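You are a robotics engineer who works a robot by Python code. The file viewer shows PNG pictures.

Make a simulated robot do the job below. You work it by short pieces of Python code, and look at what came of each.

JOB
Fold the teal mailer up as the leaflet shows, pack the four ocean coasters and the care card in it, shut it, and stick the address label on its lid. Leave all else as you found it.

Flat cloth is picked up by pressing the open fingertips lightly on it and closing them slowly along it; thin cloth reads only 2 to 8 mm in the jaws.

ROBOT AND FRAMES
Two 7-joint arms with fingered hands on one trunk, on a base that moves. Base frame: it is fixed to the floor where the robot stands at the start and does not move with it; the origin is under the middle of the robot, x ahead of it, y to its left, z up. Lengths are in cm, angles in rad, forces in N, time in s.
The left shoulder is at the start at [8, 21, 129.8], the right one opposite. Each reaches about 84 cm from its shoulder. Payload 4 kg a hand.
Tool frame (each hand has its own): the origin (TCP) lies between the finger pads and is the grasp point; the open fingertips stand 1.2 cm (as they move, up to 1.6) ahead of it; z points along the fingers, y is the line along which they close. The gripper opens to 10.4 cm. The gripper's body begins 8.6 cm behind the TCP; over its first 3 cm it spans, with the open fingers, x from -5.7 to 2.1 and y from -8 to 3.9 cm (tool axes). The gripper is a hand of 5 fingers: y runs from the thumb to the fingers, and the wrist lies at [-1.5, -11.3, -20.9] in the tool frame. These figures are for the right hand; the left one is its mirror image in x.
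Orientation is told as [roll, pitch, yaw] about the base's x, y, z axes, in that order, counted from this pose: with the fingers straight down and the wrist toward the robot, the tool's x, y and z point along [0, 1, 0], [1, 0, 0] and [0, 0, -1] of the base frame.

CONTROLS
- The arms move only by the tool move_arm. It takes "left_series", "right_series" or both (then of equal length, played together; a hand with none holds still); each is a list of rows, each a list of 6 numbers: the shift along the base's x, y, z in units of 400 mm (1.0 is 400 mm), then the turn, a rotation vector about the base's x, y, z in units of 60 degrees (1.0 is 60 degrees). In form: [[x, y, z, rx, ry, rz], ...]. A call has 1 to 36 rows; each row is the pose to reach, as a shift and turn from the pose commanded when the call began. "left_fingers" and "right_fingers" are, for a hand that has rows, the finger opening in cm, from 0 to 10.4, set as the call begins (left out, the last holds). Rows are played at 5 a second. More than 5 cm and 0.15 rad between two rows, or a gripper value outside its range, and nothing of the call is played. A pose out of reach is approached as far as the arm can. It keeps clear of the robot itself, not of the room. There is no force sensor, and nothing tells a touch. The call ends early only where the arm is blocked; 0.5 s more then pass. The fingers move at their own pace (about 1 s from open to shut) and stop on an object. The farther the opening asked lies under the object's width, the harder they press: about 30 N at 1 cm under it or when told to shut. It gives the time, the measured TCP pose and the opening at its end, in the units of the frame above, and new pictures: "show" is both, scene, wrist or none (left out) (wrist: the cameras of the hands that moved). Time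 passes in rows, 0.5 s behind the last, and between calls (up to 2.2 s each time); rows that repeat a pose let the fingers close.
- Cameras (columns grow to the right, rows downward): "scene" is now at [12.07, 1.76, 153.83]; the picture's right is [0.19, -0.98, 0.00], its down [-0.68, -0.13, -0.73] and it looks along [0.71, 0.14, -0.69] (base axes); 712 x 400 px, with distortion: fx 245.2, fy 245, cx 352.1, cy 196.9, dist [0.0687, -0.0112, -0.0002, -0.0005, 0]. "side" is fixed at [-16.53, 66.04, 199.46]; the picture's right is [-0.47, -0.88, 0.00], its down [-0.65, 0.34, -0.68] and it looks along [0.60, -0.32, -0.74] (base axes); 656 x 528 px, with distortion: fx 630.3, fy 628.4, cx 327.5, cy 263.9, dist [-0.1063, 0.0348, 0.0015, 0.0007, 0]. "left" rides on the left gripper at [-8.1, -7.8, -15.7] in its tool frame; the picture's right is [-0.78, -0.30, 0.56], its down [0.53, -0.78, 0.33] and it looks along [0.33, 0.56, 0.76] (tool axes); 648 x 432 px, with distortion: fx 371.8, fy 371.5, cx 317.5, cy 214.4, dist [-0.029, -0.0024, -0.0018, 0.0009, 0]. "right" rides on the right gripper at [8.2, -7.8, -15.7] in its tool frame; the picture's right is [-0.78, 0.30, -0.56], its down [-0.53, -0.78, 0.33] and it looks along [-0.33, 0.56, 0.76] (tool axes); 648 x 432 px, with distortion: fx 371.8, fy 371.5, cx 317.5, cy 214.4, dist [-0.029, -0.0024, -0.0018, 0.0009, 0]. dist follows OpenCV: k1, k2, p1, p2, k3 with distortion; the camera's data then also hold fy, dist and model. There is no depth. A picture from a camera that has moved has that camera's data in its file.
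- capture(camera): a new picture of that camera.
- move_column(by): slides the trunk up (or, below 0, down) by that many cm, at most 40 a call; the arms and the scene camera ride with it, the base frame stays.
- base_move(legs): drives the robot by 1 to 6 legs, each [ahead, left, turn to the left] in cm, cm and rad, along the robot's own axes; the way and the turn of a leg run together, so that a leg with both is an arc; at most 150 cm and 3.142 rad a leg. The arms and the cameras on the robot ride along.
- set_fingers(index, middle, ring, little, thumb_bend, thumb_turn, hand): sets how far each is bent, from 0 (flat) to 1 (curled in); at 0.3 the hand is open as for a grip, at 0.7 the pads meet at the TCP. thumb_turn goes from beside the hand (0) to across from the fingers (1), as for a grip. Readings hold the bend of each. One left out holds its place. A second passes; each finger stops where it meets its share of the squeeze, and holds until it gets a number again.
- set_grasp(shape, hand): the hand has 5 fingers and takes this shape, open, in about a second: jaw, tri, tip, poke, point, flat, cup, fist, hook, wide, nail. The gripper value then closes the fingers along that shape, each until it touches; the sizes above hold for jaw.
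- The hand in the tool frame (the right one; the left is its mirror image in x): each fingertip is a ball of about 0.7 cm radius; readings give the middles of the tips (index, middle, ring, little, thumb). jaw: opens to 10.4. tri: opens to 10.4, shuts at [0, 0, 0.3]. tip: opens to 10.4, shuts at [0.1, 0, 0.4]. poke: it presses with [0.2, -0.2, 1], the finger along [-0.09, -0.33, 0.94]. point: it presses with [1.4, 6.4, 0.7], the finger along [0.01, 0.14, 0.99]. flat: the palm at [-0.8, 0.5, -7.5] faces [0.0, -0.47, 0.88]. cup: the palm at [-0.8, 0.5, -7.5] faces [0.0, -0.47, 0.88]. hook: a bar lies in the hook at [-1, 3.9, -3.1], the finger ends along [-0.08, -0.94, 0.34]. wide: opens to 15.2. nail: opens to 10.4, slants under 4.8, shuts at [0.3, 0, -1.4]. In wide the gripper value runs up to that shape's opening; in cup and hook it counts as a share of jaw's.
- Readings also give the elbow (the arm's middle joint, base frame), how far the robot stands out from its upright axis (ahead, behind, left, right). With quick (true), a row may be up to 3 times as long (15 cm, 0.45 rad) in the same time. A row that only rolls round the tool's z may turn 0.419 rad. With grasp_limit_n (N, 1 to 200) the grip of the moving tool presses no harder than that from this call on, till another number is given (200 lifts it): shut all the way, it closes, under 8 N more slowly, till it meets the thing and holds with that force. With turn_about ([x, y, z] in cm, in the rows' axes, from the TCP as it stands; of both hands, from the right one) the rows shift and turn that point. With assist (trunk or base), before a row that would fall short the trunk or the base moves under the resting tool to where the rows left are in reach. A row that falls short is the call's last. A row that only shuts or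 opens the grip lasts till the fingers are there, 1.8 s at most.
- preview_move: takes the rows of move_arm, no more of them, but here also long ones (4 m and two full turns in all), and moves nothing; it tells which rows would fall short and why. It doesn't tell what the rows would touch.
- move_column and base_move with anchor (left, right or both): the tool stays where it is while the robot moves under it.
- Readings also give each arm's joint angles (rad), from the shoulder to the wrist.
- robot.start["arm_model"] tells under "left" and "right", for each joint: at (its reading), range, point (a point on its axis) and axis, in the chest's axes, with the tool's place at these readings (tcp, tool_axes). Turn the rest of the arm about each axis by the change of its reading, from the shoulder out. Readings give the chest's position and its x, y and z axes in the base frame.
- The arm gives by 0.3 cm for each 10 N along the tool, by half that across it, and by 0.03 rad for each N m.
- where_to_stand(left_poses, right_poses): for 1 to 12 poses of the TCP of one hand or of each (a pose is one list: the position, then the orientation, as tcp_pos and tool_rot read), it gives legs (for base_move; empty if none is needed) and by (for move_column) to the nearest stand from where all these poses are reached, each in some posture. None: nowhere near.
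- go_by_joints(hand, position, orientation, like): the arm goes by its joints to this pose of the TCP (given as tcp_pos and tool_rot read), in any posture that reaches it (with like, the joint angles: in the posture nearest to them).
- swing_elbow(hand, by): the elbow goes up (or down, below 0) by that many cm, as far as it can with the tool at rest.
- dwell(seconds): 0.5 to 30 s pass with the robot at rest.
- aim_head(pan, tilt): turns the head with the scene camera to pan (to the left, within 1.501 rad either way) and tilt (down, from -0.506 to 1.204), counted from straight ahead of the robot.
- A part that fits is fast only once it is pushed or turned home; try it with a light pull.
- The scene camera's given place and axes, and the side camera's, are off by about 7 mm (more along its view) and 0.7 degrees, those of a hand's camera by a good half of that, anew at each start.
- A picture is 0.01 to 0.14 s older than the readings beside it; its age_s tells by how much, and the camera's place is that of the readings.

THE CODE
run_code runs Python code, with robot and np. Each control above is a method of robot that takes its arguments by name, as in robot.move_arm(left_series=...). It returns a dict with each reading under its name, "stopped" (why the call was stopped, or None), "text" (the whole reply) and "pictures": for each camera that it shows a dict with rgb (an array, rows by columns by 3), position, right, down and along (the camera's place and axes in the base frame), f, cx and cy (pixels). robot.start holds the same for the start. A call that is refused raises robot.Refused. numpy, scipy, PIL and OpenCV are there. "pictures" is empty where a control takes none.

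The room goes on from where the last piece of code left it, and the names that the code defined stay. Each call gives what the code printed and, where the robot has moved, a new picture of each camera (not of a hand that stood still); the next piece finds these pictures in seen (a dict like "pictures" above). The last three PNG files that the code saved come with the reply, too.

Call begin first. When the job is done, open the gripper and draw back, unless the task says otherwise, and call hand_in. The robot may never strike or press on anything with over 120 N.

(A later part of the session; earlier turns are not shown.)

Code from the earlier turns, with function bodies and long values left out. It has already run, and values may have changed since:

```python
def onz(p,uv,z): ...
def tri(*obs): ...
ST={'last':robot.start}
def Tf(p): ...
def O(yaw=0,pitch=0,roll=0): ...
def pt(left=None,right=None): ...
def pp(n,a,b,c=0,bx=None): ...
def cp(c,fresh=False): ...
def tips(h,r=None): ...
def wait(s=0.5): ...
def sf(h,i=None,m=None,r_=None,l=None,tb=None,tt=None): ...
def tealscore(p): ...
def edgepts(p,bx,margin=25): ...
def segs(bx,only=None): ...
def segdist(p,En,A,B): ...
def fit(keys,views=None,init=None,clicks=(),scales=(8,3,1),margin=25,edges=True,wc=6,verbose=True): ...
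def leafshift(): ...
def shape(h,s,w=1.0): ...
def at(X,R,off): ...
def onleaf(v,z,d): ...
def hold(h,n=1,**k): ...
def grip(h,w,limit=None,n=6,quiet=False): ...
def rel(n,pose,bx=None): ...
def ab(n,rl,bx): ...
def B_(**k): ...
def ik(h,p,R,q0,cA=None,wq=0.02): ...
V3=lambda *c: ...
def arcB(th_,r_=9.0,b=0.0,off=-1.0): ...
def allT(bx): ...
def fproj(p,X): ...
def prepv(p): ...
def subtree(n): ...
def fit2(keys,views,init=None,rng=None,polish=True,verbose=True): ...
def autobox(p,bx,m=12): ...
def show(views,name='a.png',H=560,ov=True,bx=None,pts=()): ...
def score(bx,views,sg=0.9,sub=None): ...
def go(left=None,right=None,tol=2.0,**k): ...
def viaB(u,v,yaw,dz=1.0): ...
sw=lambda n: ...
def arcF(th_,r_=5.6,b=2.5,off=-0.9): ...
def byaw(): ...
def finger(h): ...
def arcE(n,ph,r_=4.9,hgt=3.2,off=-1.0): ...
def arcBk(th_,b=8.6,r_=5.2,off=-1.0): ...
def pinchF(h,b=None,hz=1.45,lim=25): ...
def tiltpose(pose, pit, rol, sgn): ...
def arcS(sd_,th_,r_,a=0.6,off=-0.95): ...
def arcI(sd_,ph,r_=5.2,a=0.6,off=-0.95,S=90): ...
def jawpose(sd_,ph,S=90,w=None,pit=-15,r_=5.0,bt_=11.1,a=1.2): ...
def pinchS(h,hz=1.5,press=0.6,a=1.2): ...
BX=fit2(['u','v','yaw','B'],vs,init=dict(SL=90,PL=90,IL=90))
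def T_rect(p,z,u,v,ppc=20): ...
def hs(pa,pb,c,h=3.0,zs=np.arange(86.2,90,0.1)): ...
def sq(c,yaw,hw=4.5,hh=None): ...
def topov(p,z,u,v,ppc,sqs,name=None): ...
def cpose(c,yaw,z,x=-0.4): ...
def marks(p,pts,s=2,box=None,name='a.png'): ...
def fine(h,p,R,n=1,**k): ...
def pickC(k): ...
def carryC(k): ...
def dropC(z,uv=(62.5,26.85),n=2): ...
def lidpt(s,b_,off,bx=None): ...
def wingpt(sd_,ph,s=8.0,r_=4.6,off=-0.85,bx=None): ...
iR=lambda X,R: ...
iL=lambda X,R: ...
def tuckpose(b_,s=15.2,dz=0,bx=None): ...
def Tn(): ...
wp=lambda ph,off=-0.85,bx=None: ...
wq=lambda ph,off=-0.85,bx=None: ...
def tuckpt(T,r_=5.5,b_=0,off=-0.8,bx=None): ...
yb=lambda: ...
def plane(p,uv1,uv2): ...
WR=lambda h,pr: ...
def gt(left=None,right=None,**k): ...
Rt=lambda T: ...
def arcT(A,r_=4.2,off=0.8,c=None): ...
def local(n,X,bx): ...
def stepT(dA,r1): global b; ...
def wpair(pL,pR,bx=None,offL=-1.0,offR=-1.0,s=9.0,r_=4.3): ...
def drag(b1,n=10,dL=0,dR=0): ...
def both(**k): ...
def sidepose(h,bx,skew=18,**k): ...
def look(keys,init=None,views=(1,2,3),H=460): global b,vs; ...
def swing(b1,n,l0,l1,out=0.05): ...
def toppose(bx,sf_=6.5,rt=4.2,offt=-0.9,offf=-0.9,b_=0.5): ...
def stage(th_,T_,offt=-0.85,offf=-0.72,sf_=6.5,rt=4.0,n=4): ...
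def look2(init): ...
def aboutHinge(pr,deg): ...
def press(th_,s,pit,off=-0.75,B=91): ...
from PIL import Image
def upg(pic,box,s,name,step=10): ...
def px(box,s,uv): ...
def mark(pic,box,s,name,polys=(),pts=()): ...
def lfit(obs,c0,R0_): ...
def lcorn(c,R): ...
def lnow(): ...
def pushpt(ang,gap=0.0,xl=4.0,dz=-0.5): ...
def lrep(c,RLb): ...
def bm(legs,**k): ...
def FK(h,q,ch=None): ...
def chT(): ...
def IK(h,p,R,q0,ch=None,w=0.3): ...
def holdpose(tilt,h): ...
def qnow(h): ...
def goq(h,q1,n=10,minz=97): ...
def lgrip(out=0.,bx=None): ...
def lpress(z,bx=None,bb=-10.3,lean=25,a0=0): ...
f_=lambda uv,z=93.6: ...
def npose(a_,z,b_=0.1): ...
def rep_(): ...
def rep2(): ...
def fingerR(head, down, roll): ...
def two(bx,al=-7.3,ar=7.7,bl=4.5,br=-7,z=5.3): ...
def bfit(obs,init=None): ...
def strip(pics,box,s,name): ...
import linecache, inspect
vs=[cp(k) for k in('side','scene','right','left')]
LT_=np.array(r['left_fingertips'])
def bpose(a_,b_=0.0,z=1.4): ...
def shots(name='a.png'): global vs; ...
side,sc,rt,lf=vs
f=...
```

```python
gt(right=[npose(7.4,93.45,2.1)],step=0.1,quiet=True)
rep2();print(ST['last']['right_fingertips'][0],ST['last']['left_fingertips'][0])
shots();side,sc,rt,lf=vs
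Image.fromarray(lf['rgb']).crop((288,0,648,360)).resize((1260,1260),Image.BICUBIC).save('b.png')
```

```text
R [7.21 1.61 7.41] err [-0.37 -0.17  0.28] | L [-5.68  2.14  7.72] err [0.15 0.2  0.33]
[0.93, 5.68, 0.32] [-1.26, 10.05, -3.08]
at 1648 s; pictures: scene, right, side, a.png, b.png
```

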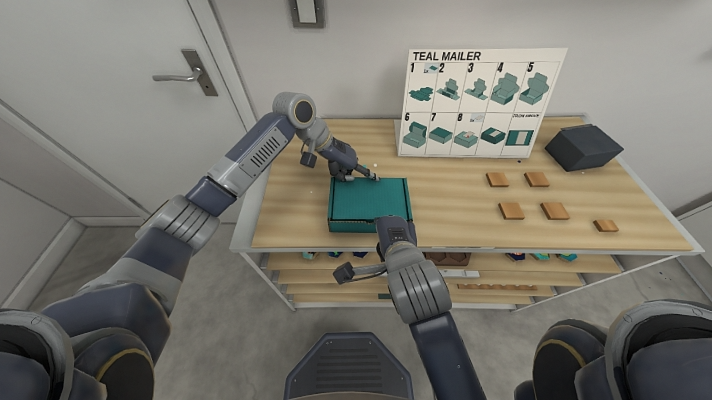

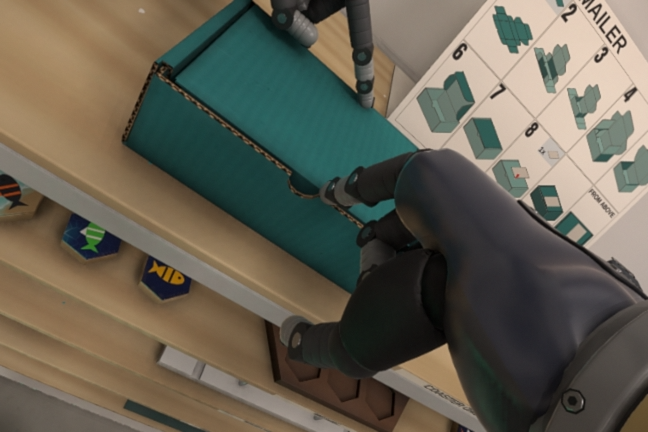

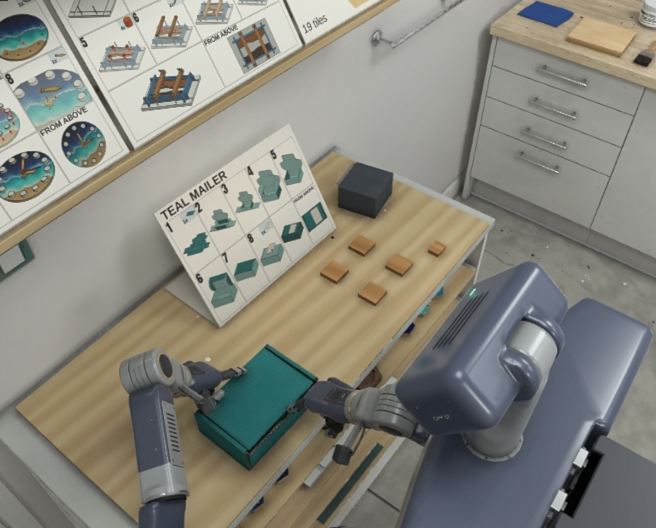

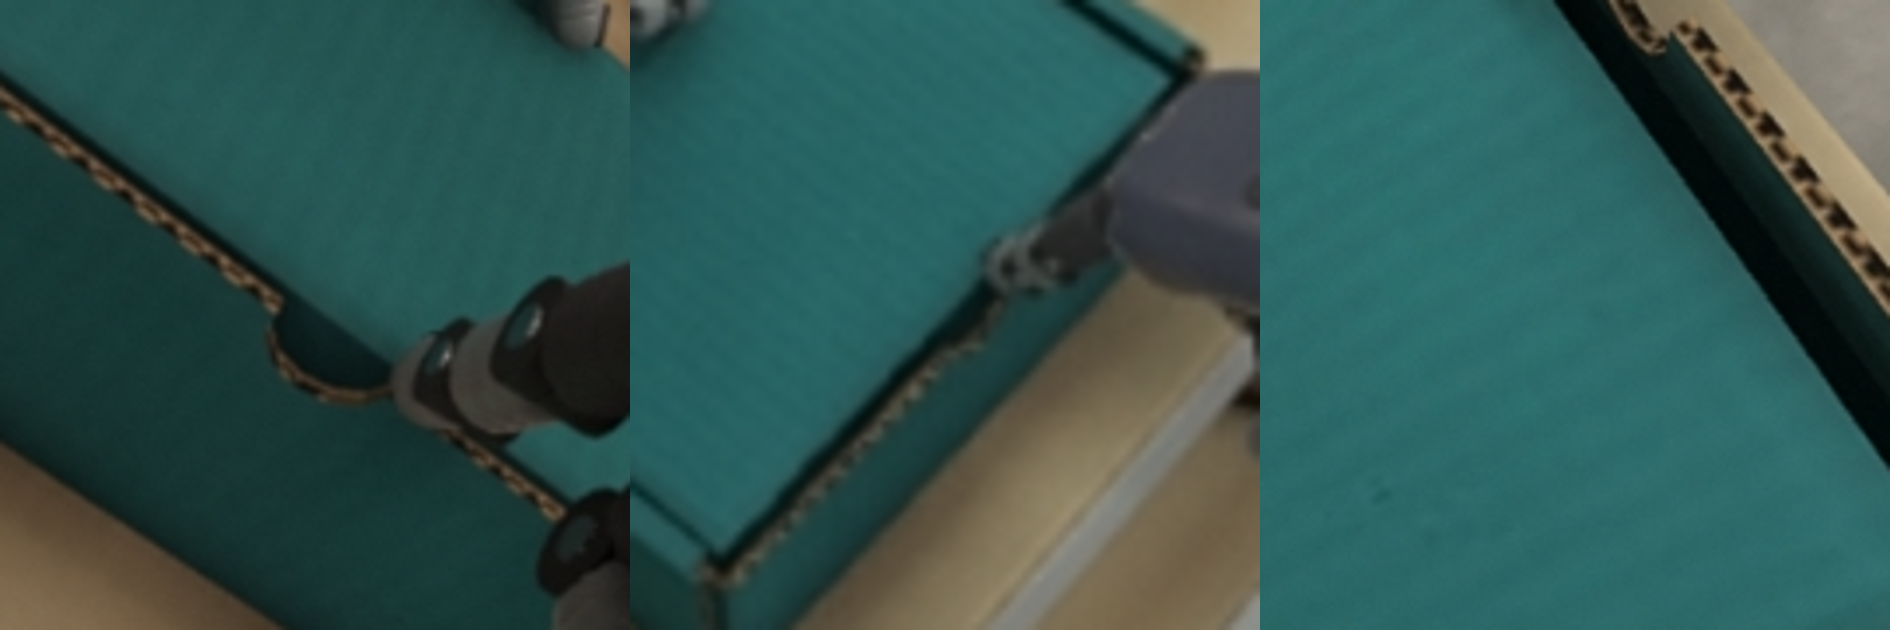

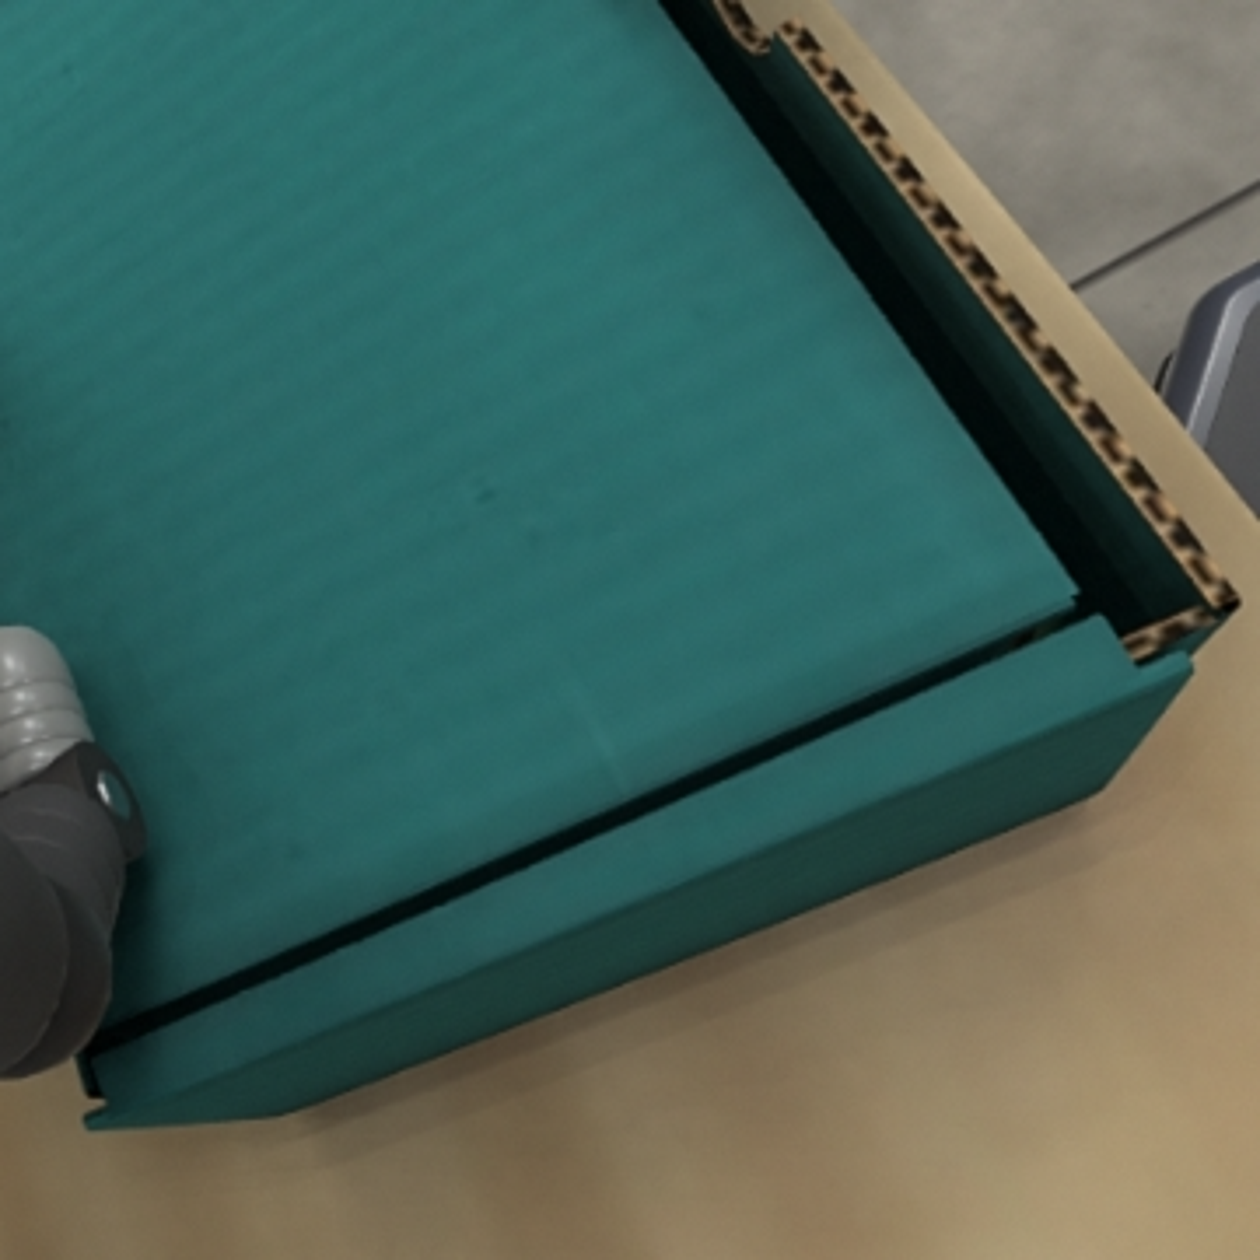

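```python
gt(right=[npose(6.7,93.7,2.0),npose(6.6,95.5,2.0)],step=0.2,quiet=True)
gt(left=[bpose(-5.4,2,8.5),bpose(-5,-3,13)],step=0.5,quiet=True)
gt(right=[npose(4,101,0)],quiet=True)
T_=shape('right','wide');print(T_)
shots()
```

```text
[[ 0.59  8.24 -1.4 ]
 [-1.05  8.28 -1.32]
 [-2.81  8.34 -1.77]
 [-4.55  7.78 -3.76]
 [ 0.06 -8.35 -1.46]]
at 1659 s; pictures: scene, right, left, side, a.png
```

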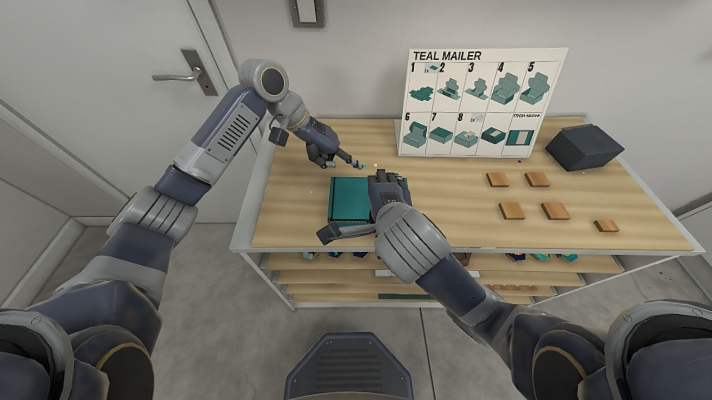

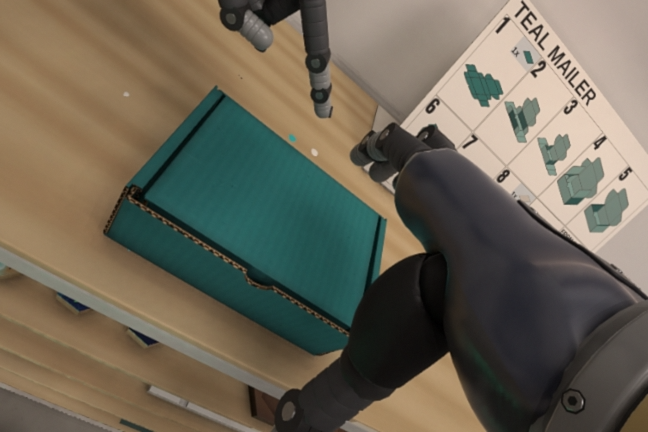

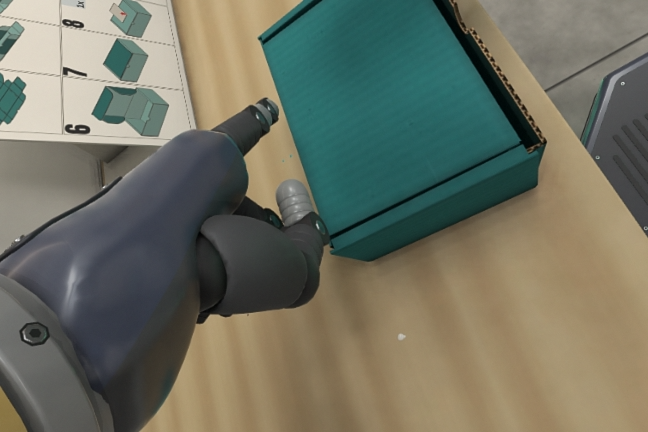

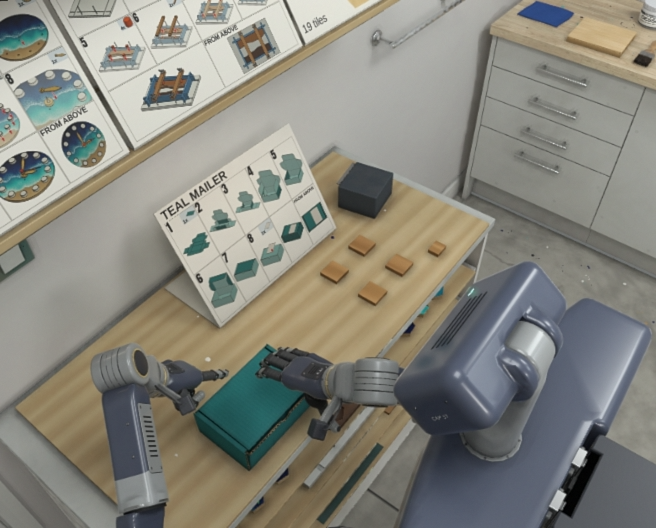

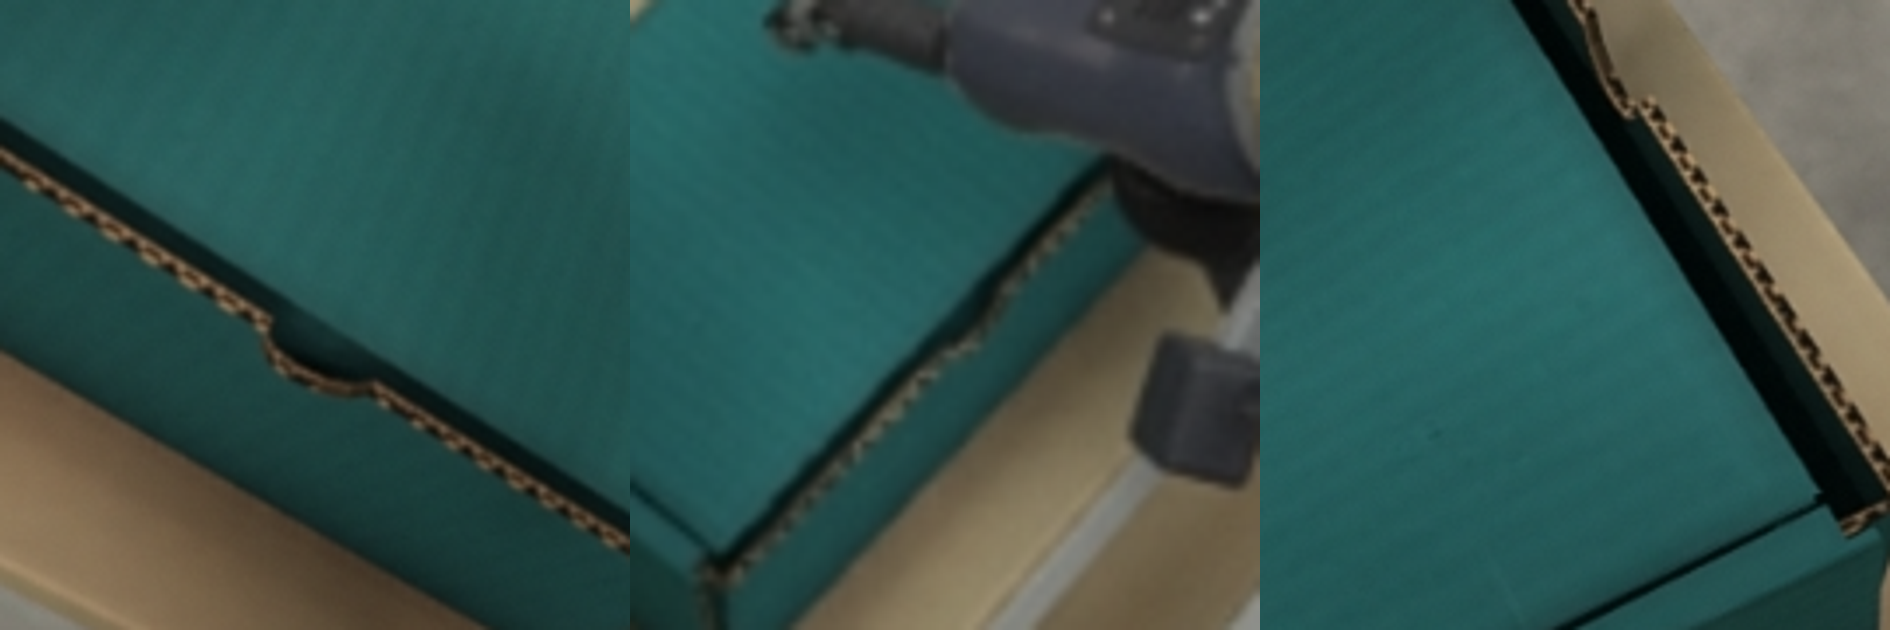

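```python
side,sc,rt,lf=vs
Image.fromarray(rt['rgb']).crop((110,165,190,225)).resize((1280,960),Image.BICUBIC).save('a.png')
Image.fromarray(lf['rgb']).crop((490,110,570,170)).resize((1280,960),Image.BICUBIC).save('b.png')
Image.fromarray(np.hstack([np.array(Image.fromarray(rt['rgb']).crop((230,245,290,305)).resize((900,900),Image.BICUBIC)),np.array(Image.fromarray(lf['rgb']).crop((430,0,490,60)).resize((900,900),Image.BICUBIC))])).save('c.png')
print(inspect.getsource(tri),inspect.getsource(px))
```

```text
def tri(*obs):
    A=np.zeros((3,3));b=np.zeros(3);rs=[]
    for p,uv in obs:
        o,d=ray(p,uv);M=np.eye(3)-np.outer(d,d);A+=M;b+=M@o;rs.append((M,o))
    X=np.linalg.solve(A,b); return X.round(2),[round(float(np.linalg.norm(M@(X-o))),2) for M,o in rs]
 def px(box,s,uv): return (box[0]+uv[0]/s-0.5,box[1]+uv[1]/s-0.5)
at 1659 s; pictures: a.png, b.png, c.png
```

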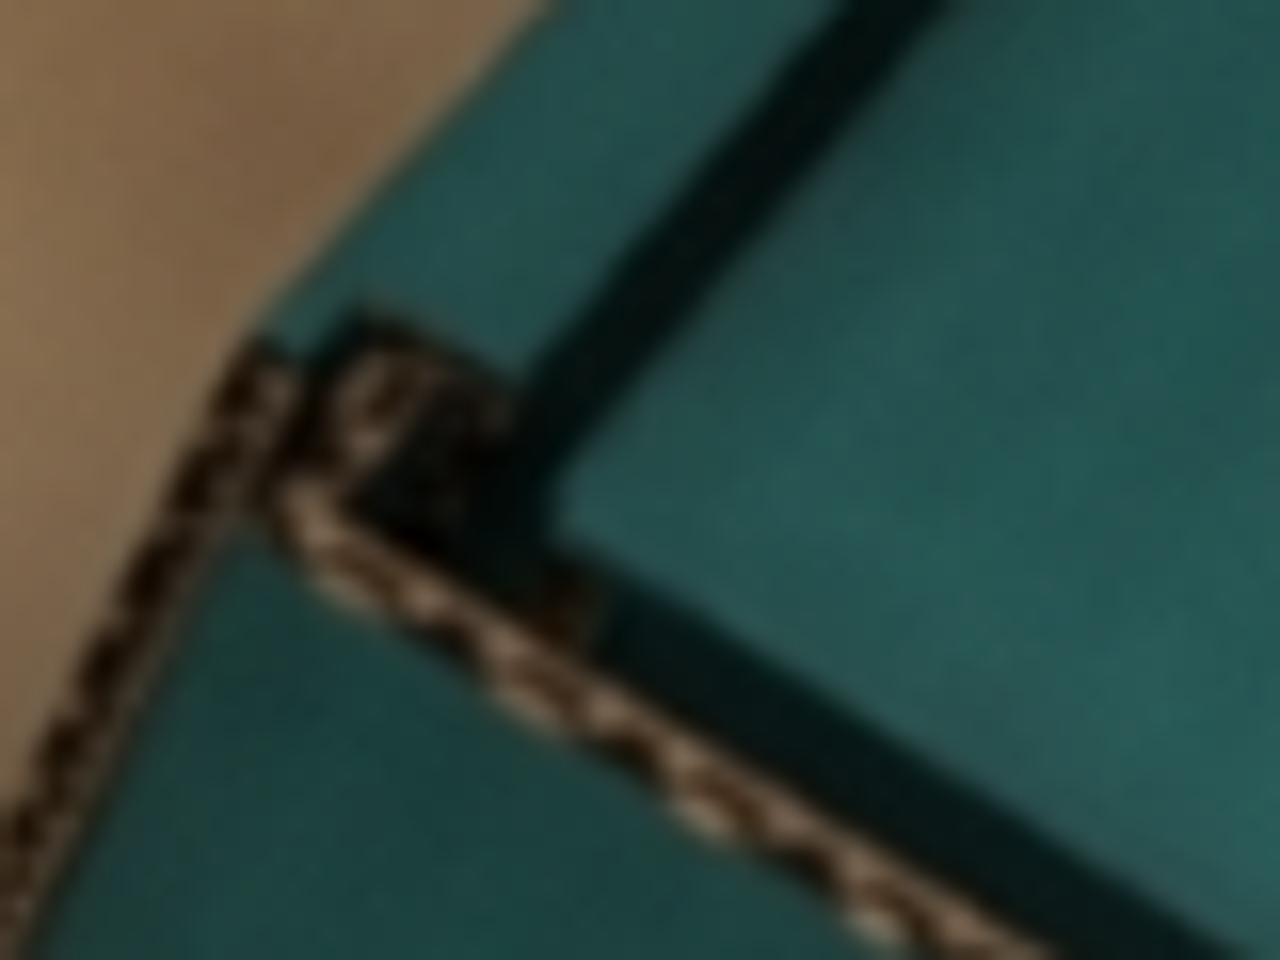

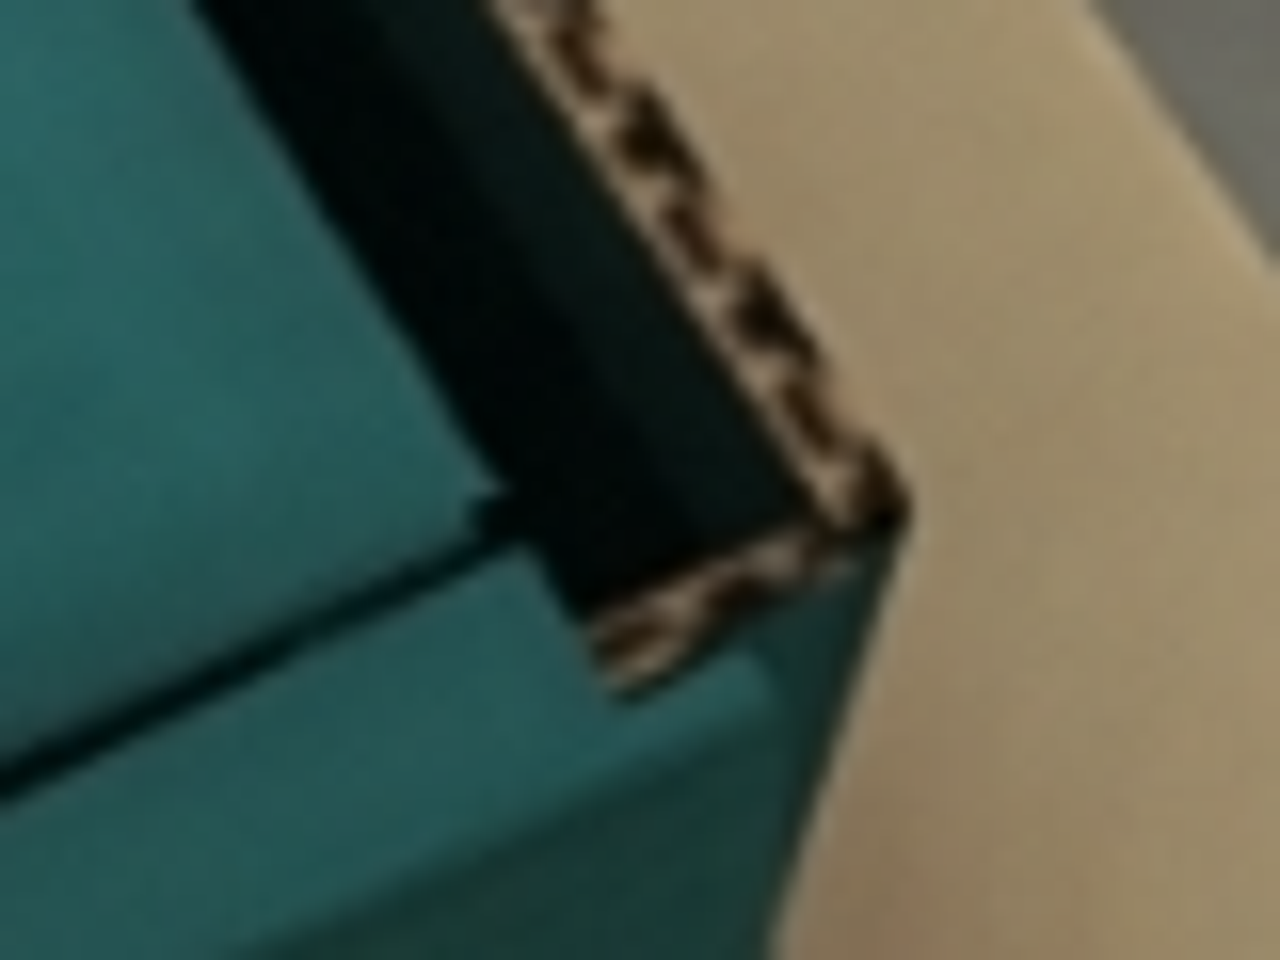

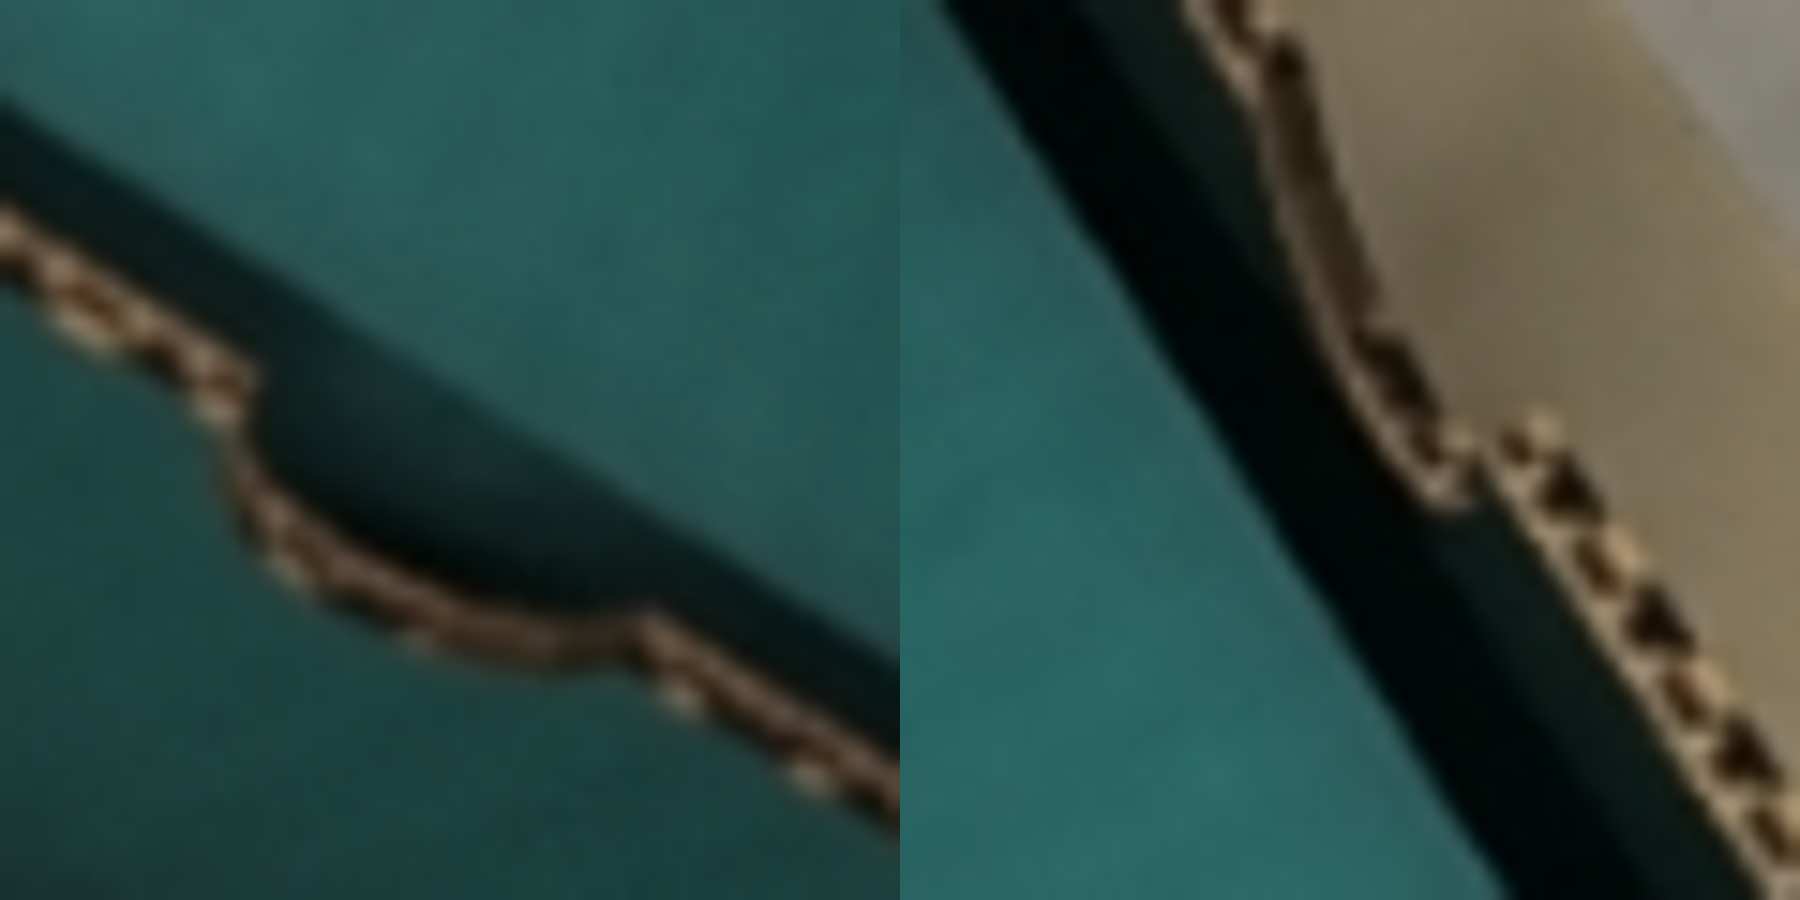

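```python
f=bfit([(lf,'FLb',(537,185)),(lf,'RLb',(369,261)),(lf,'RLt',(330,254)),(lf,'RRt',(258,39)),(lf,'FLt',px((490,110),16,(775,700))),(rt,'FLb',(104,232)),(rt,'FLt',px((110,165),16,(240,335))),(rt,'RLt',(216,85)),(rt,'RRt',(387,217))])
BX.update(f)
def t2(nm,a,b_):
    X,e=tri((rt,a),(lf,b_));print(nm,local('base',Tf(X),BX),Tf(X).round(2),e)
A=lambda uv:px((110,165),16,uv);B=lambda uv:px((490,110),16,uv)
t2('lid corner',A((545,525)),B((500,488)))
t2('PL inner corner',A((520,380)),B((528,538)))
t2('PL notch corner',A((365,295)),B((622,706)))
t2('wall top inner end',A((300,470)),B((830,530)))
t2('notch left inner',px((230,245),15,(258,362)),px((430,0),15,(1480-900,455)))
t2('notch right inner',px((230,245),15,(648,608)),px((430,0),15,(1255-900,100)))
t2('notch bottom inner',px((230,245),15,(400,565)),px((430,0),15,(1345-900,395)))
```

```text
box [  63.47   23.12 -181.62] res [0.09 0.12 0.16 0.17 0.11 0.25 0.14 0.19 0.07]
lid corner [ 6.52 -9.04  6.58] [57.21 32.34 92.93] [0.01, 0.01]
PL inner corner [ 6.42 -9.43  7.16] [57.32 32.73 93.51] [0.02, 0.02]
PL notch corner [  6.41 -10.08   7.06] [57.35 33.38 93.41] [0.03, 0.03]
wall top inner end [ 7.23 -9.84  7.03] [56.52 33.17 93.38] [0.02, 0.02]
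notch left inner [ 7.22 -0.97  6.97] [56.28 24.3  93.32] [0.03, 0.03]
notch right inner [7.25 1.25 6.98] [56.19 22.08 93.33] [0.03, 0.03]
notch bottom inner [7.09 0.41 5.95] [56.37 22.92 92.3 ] [0.0, 0.0]
at 1659 s; pictures: none, as the robot has not moved
```

```python
WT={}
for w in(14.2,13.4,12.8,15.2):
    hold('right',4,rf=w,quiet=True);r=wait(0.5);WT[w]=np.array(r['right_fingertips']);print(w,r['right_gripper_width'],WT[w].tolist(),r['right_bend'])
```

```text
14.2 14.21 [[0.65, 7.7, -1.02], [-1.1, 7.8, -0.99], [-2.69, 7.95, -1.31], [-4.39, 7.19, -3.16], [0.07, -7.92, -1.0]] [0.19, 0.19, 0.17, 0.07, 0.0, 1.0]
13.4 13.4 [[0.59, 7.31, -0.72], [-1.12, 7.41, -0.59], [-2.77, 7.51, -1.0], [-4.31, 6.93, -2.89], [0.0, -7.41, -0.7]] [0.21, 0.22, 0.2, 0.11, 0.0, 1.0]
12.8 12.8 [[0.61, 7.01, -0.48], [-1.1, 7.15, -0.3], [-2.69, 7.1, -0.7], [-4.29, 6.89, -2.77], [0.09, -7.07, -0.51]] [0.24, 0.23, 0.22, 0.14, 0.0, 1.0]
15.2 15.17 [[0.59, 8.19, -1.54], [-1.07, 8.34, -1.35], [-2.72, 8.39, -1.64], [-4.46, 7.63, -3.6], [0.01, -8.33, -1.58]] [0.14, 0.16, 0.13, 0.01, 0.0, 1.0]
at 1667 s; pictures: scene, side
```

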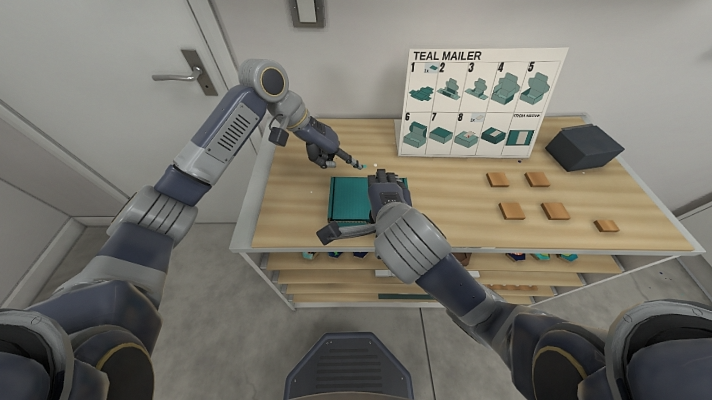

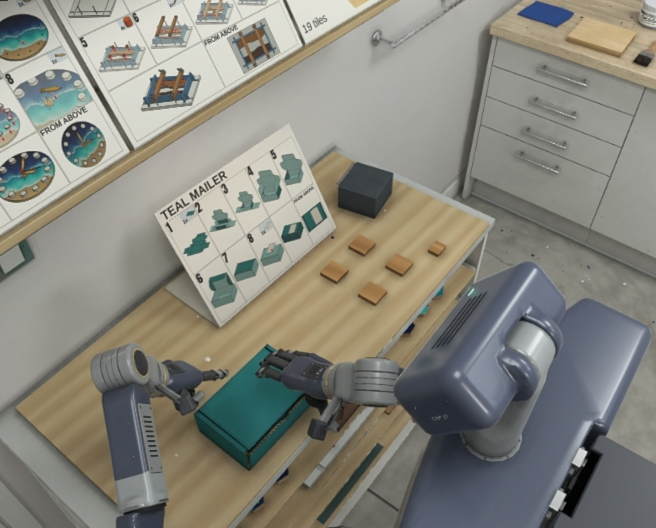

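```python
TH=np.array([0.05,-7.25,-0.6])
def wpose(a_,z,pitch,b_=0.15):
    X=pp('base',a_,b_,0);X[2]=z;return at(X,O(BX['yaw']+180,pitch),TH)
gt(left=[bpose(-4,-9,15)],quiet=True)
gt(right=[wpose(7.6,97,-3)],quiet=True)
print(pt(right=[wpose(7.6,92,-3)])['text'][:150])
gt(right=[wpose(7.6,92.0,-3)],step=0.6,quiet=True)
for t in tips('right'): print(local('base',t,BX))
shots()
```

```text
every row is in reach
right fingertips at the last pose, as now bent (base frame): [[54.2, 51.9, 93.6], [55.0, 50.4, 93.4], [55.7, 48.9, 93.8], [55.6, 46.9, 95.7], [39.4, 44.7, 92.8]]
every row is in reach
right fingertips at the last pose, as now bent (base frame): [[54.2, 51.9, 93.6], [55.0, 50.4, 93.4], [55.7, 48.9, 93.8], [55.6,
[-7.77 -0.67  7.34]
[-7.92  0.99  7.15]
[-7.95  2.64  7.44]
[-7.09  4.39  9.36]
[ 8.74 -0.13  6.57]
at 1672 s; pictures: scene, right, left, side, a.png
```

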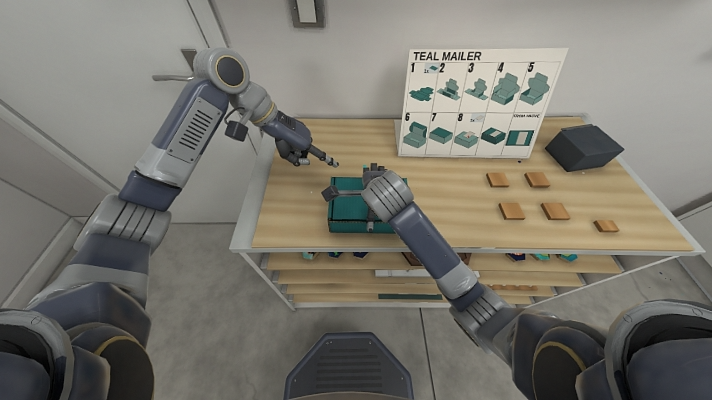

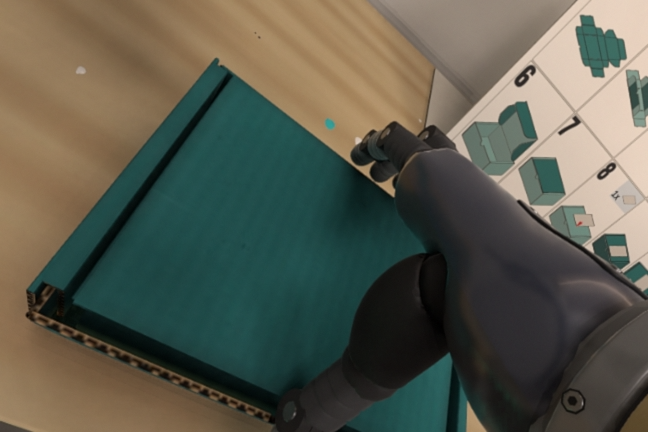

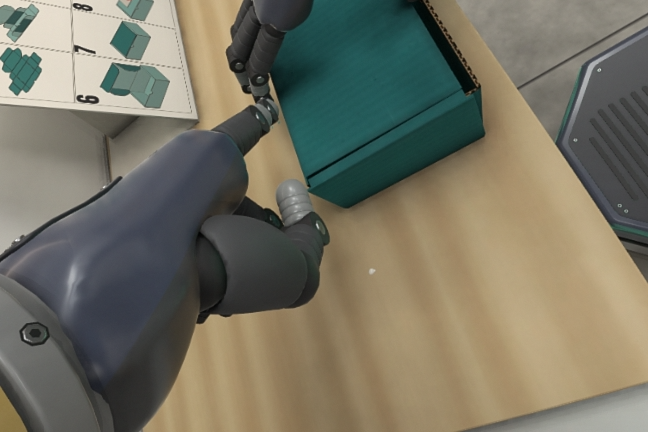

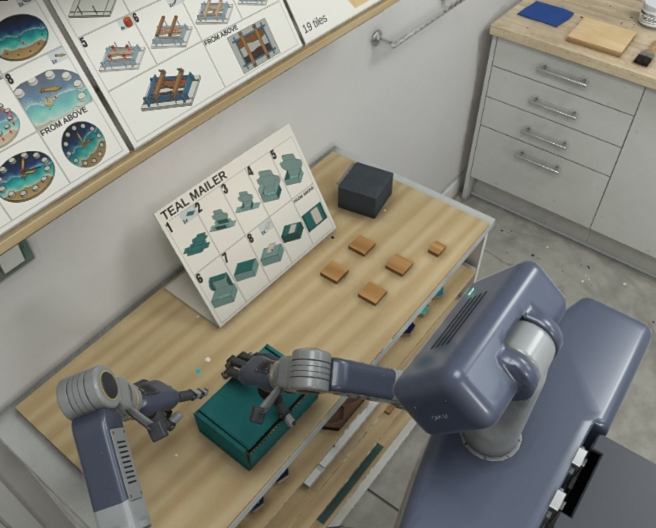

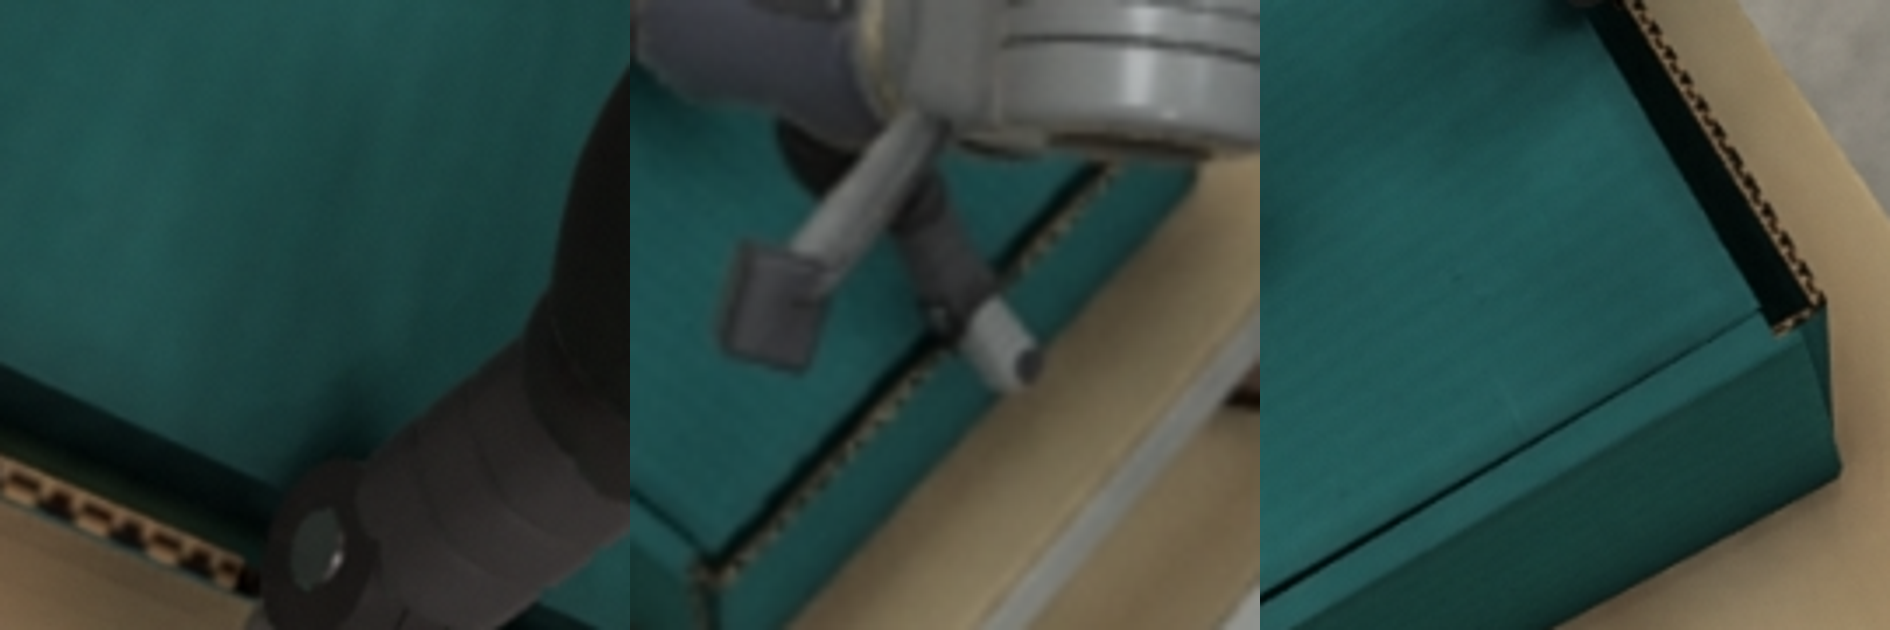

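```python
hold('right',5,rf=13.4,quiet=True,grasp_limit_n=10);r=wait(0.5)
print(r['right_gripper_width'])
for t in tips('right'): print(local('base',t,BX))
rep2();shots()
```

```text
14.09
[-7.19 -0.81  6.68]
[-7.22  1.04  6.66]
[-7.17  2.59  6.85]
[-6.16  4.21  8.39]
[ 7.8  -0.1   5.92]
R [-7.19 -0.81  6.68] err [-0.1  -0.32  0.07] | L [-3.84 -8.67 15.28] err [0.15 0.09 0.09]
at 1674 s; pictures: scene, right, side, a.png
```

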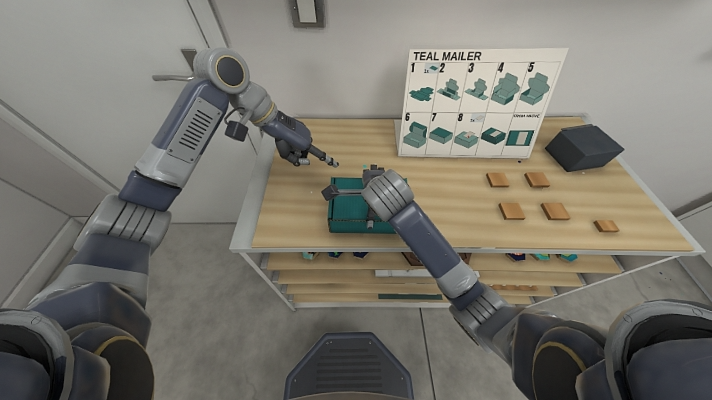

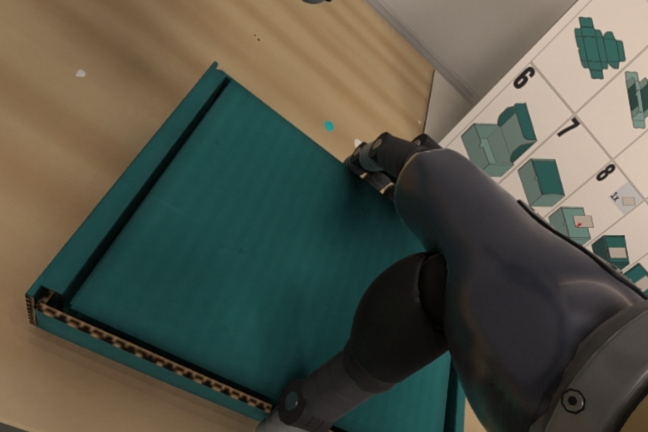

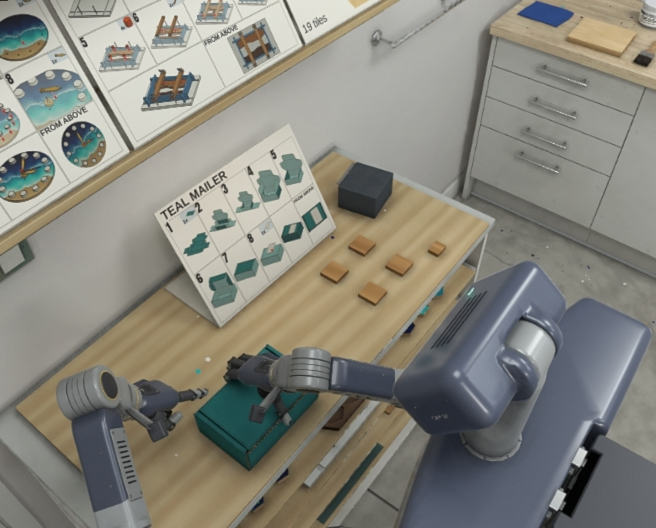

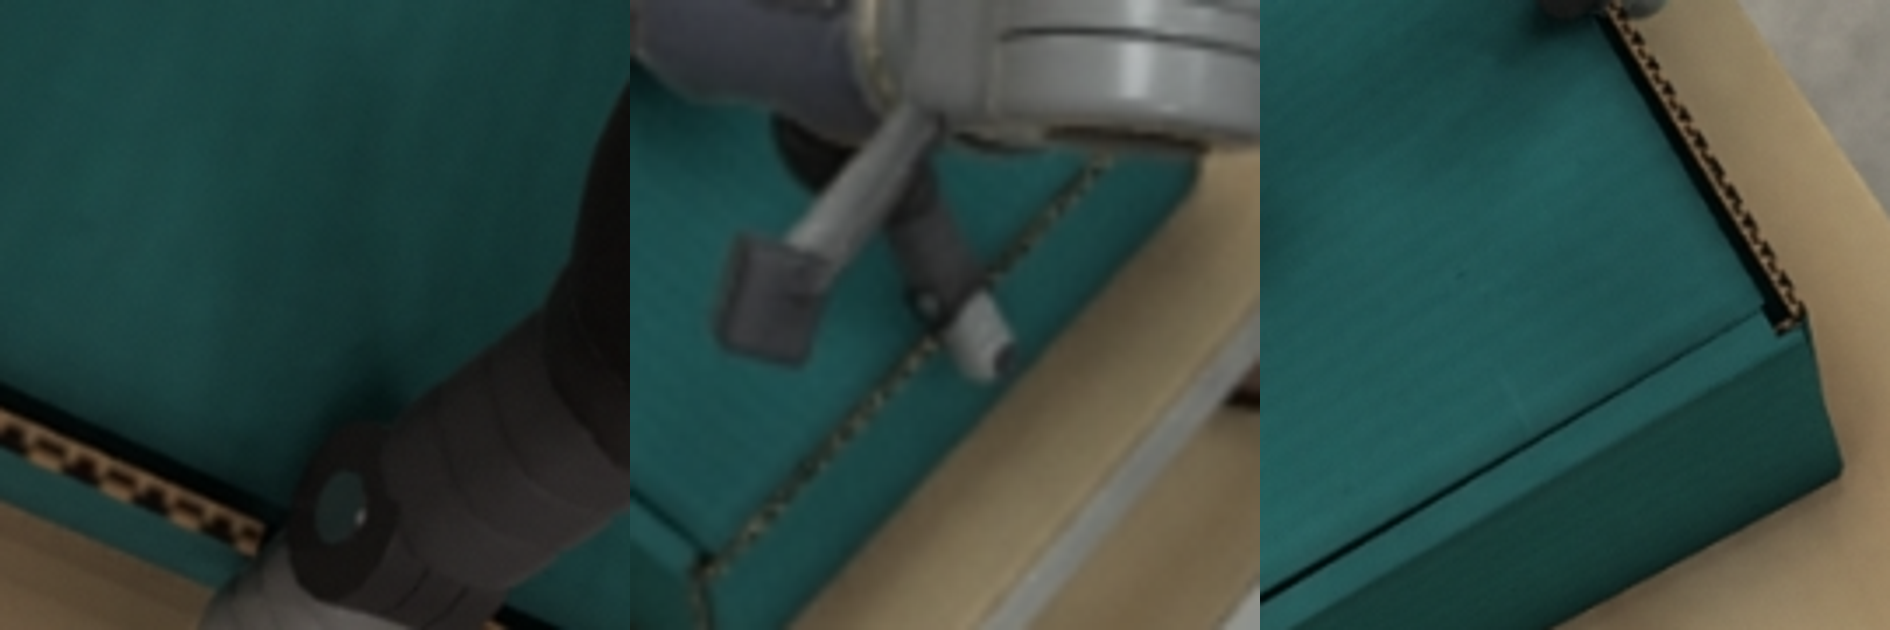

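```python
hold('right',4,rf=15.0,quiet=True)
gt(right=[wpose(7.2,92.85,1,0.45)],step=0.3,quiet=True)
RH=O(-45,-12,0)
def hpose(a_,b_,z,R=None):
    X=pp('base',a_,b_,0);X[2]=z;return at(X,RH if R is None else R,LT_[0])
way=[hpose(-2,-15,101,O(-75,0)),hpose(8,-14,99,O(-55,-8)),hpose(9.5,-6,96.5),hpose(6.8,-3.6,95.2)]
print(pt(left=way)['text'][:300])
```

```text
every row is in reach
left fingertips at the last pose, as now bent (base frame): [[39.7, 48.6, 95.4], [30.2, 54.3, 96.2], [30.3, 55.8, 96.8], [30.6, 57.0, 97.2], [33.2, 50.9, 94.5]]
every row is in reach
left fingertips at the last pose, as now bent (base frame): [[39.7, 48.6, 95.4], [30.2, 54.3, 96.2], [30.3, 55.8, 96.8], [30.6, 57.0, 97.2], [33.2, 50.9, 94.5]]
at 1677 s; pictures: scene, right, side
```

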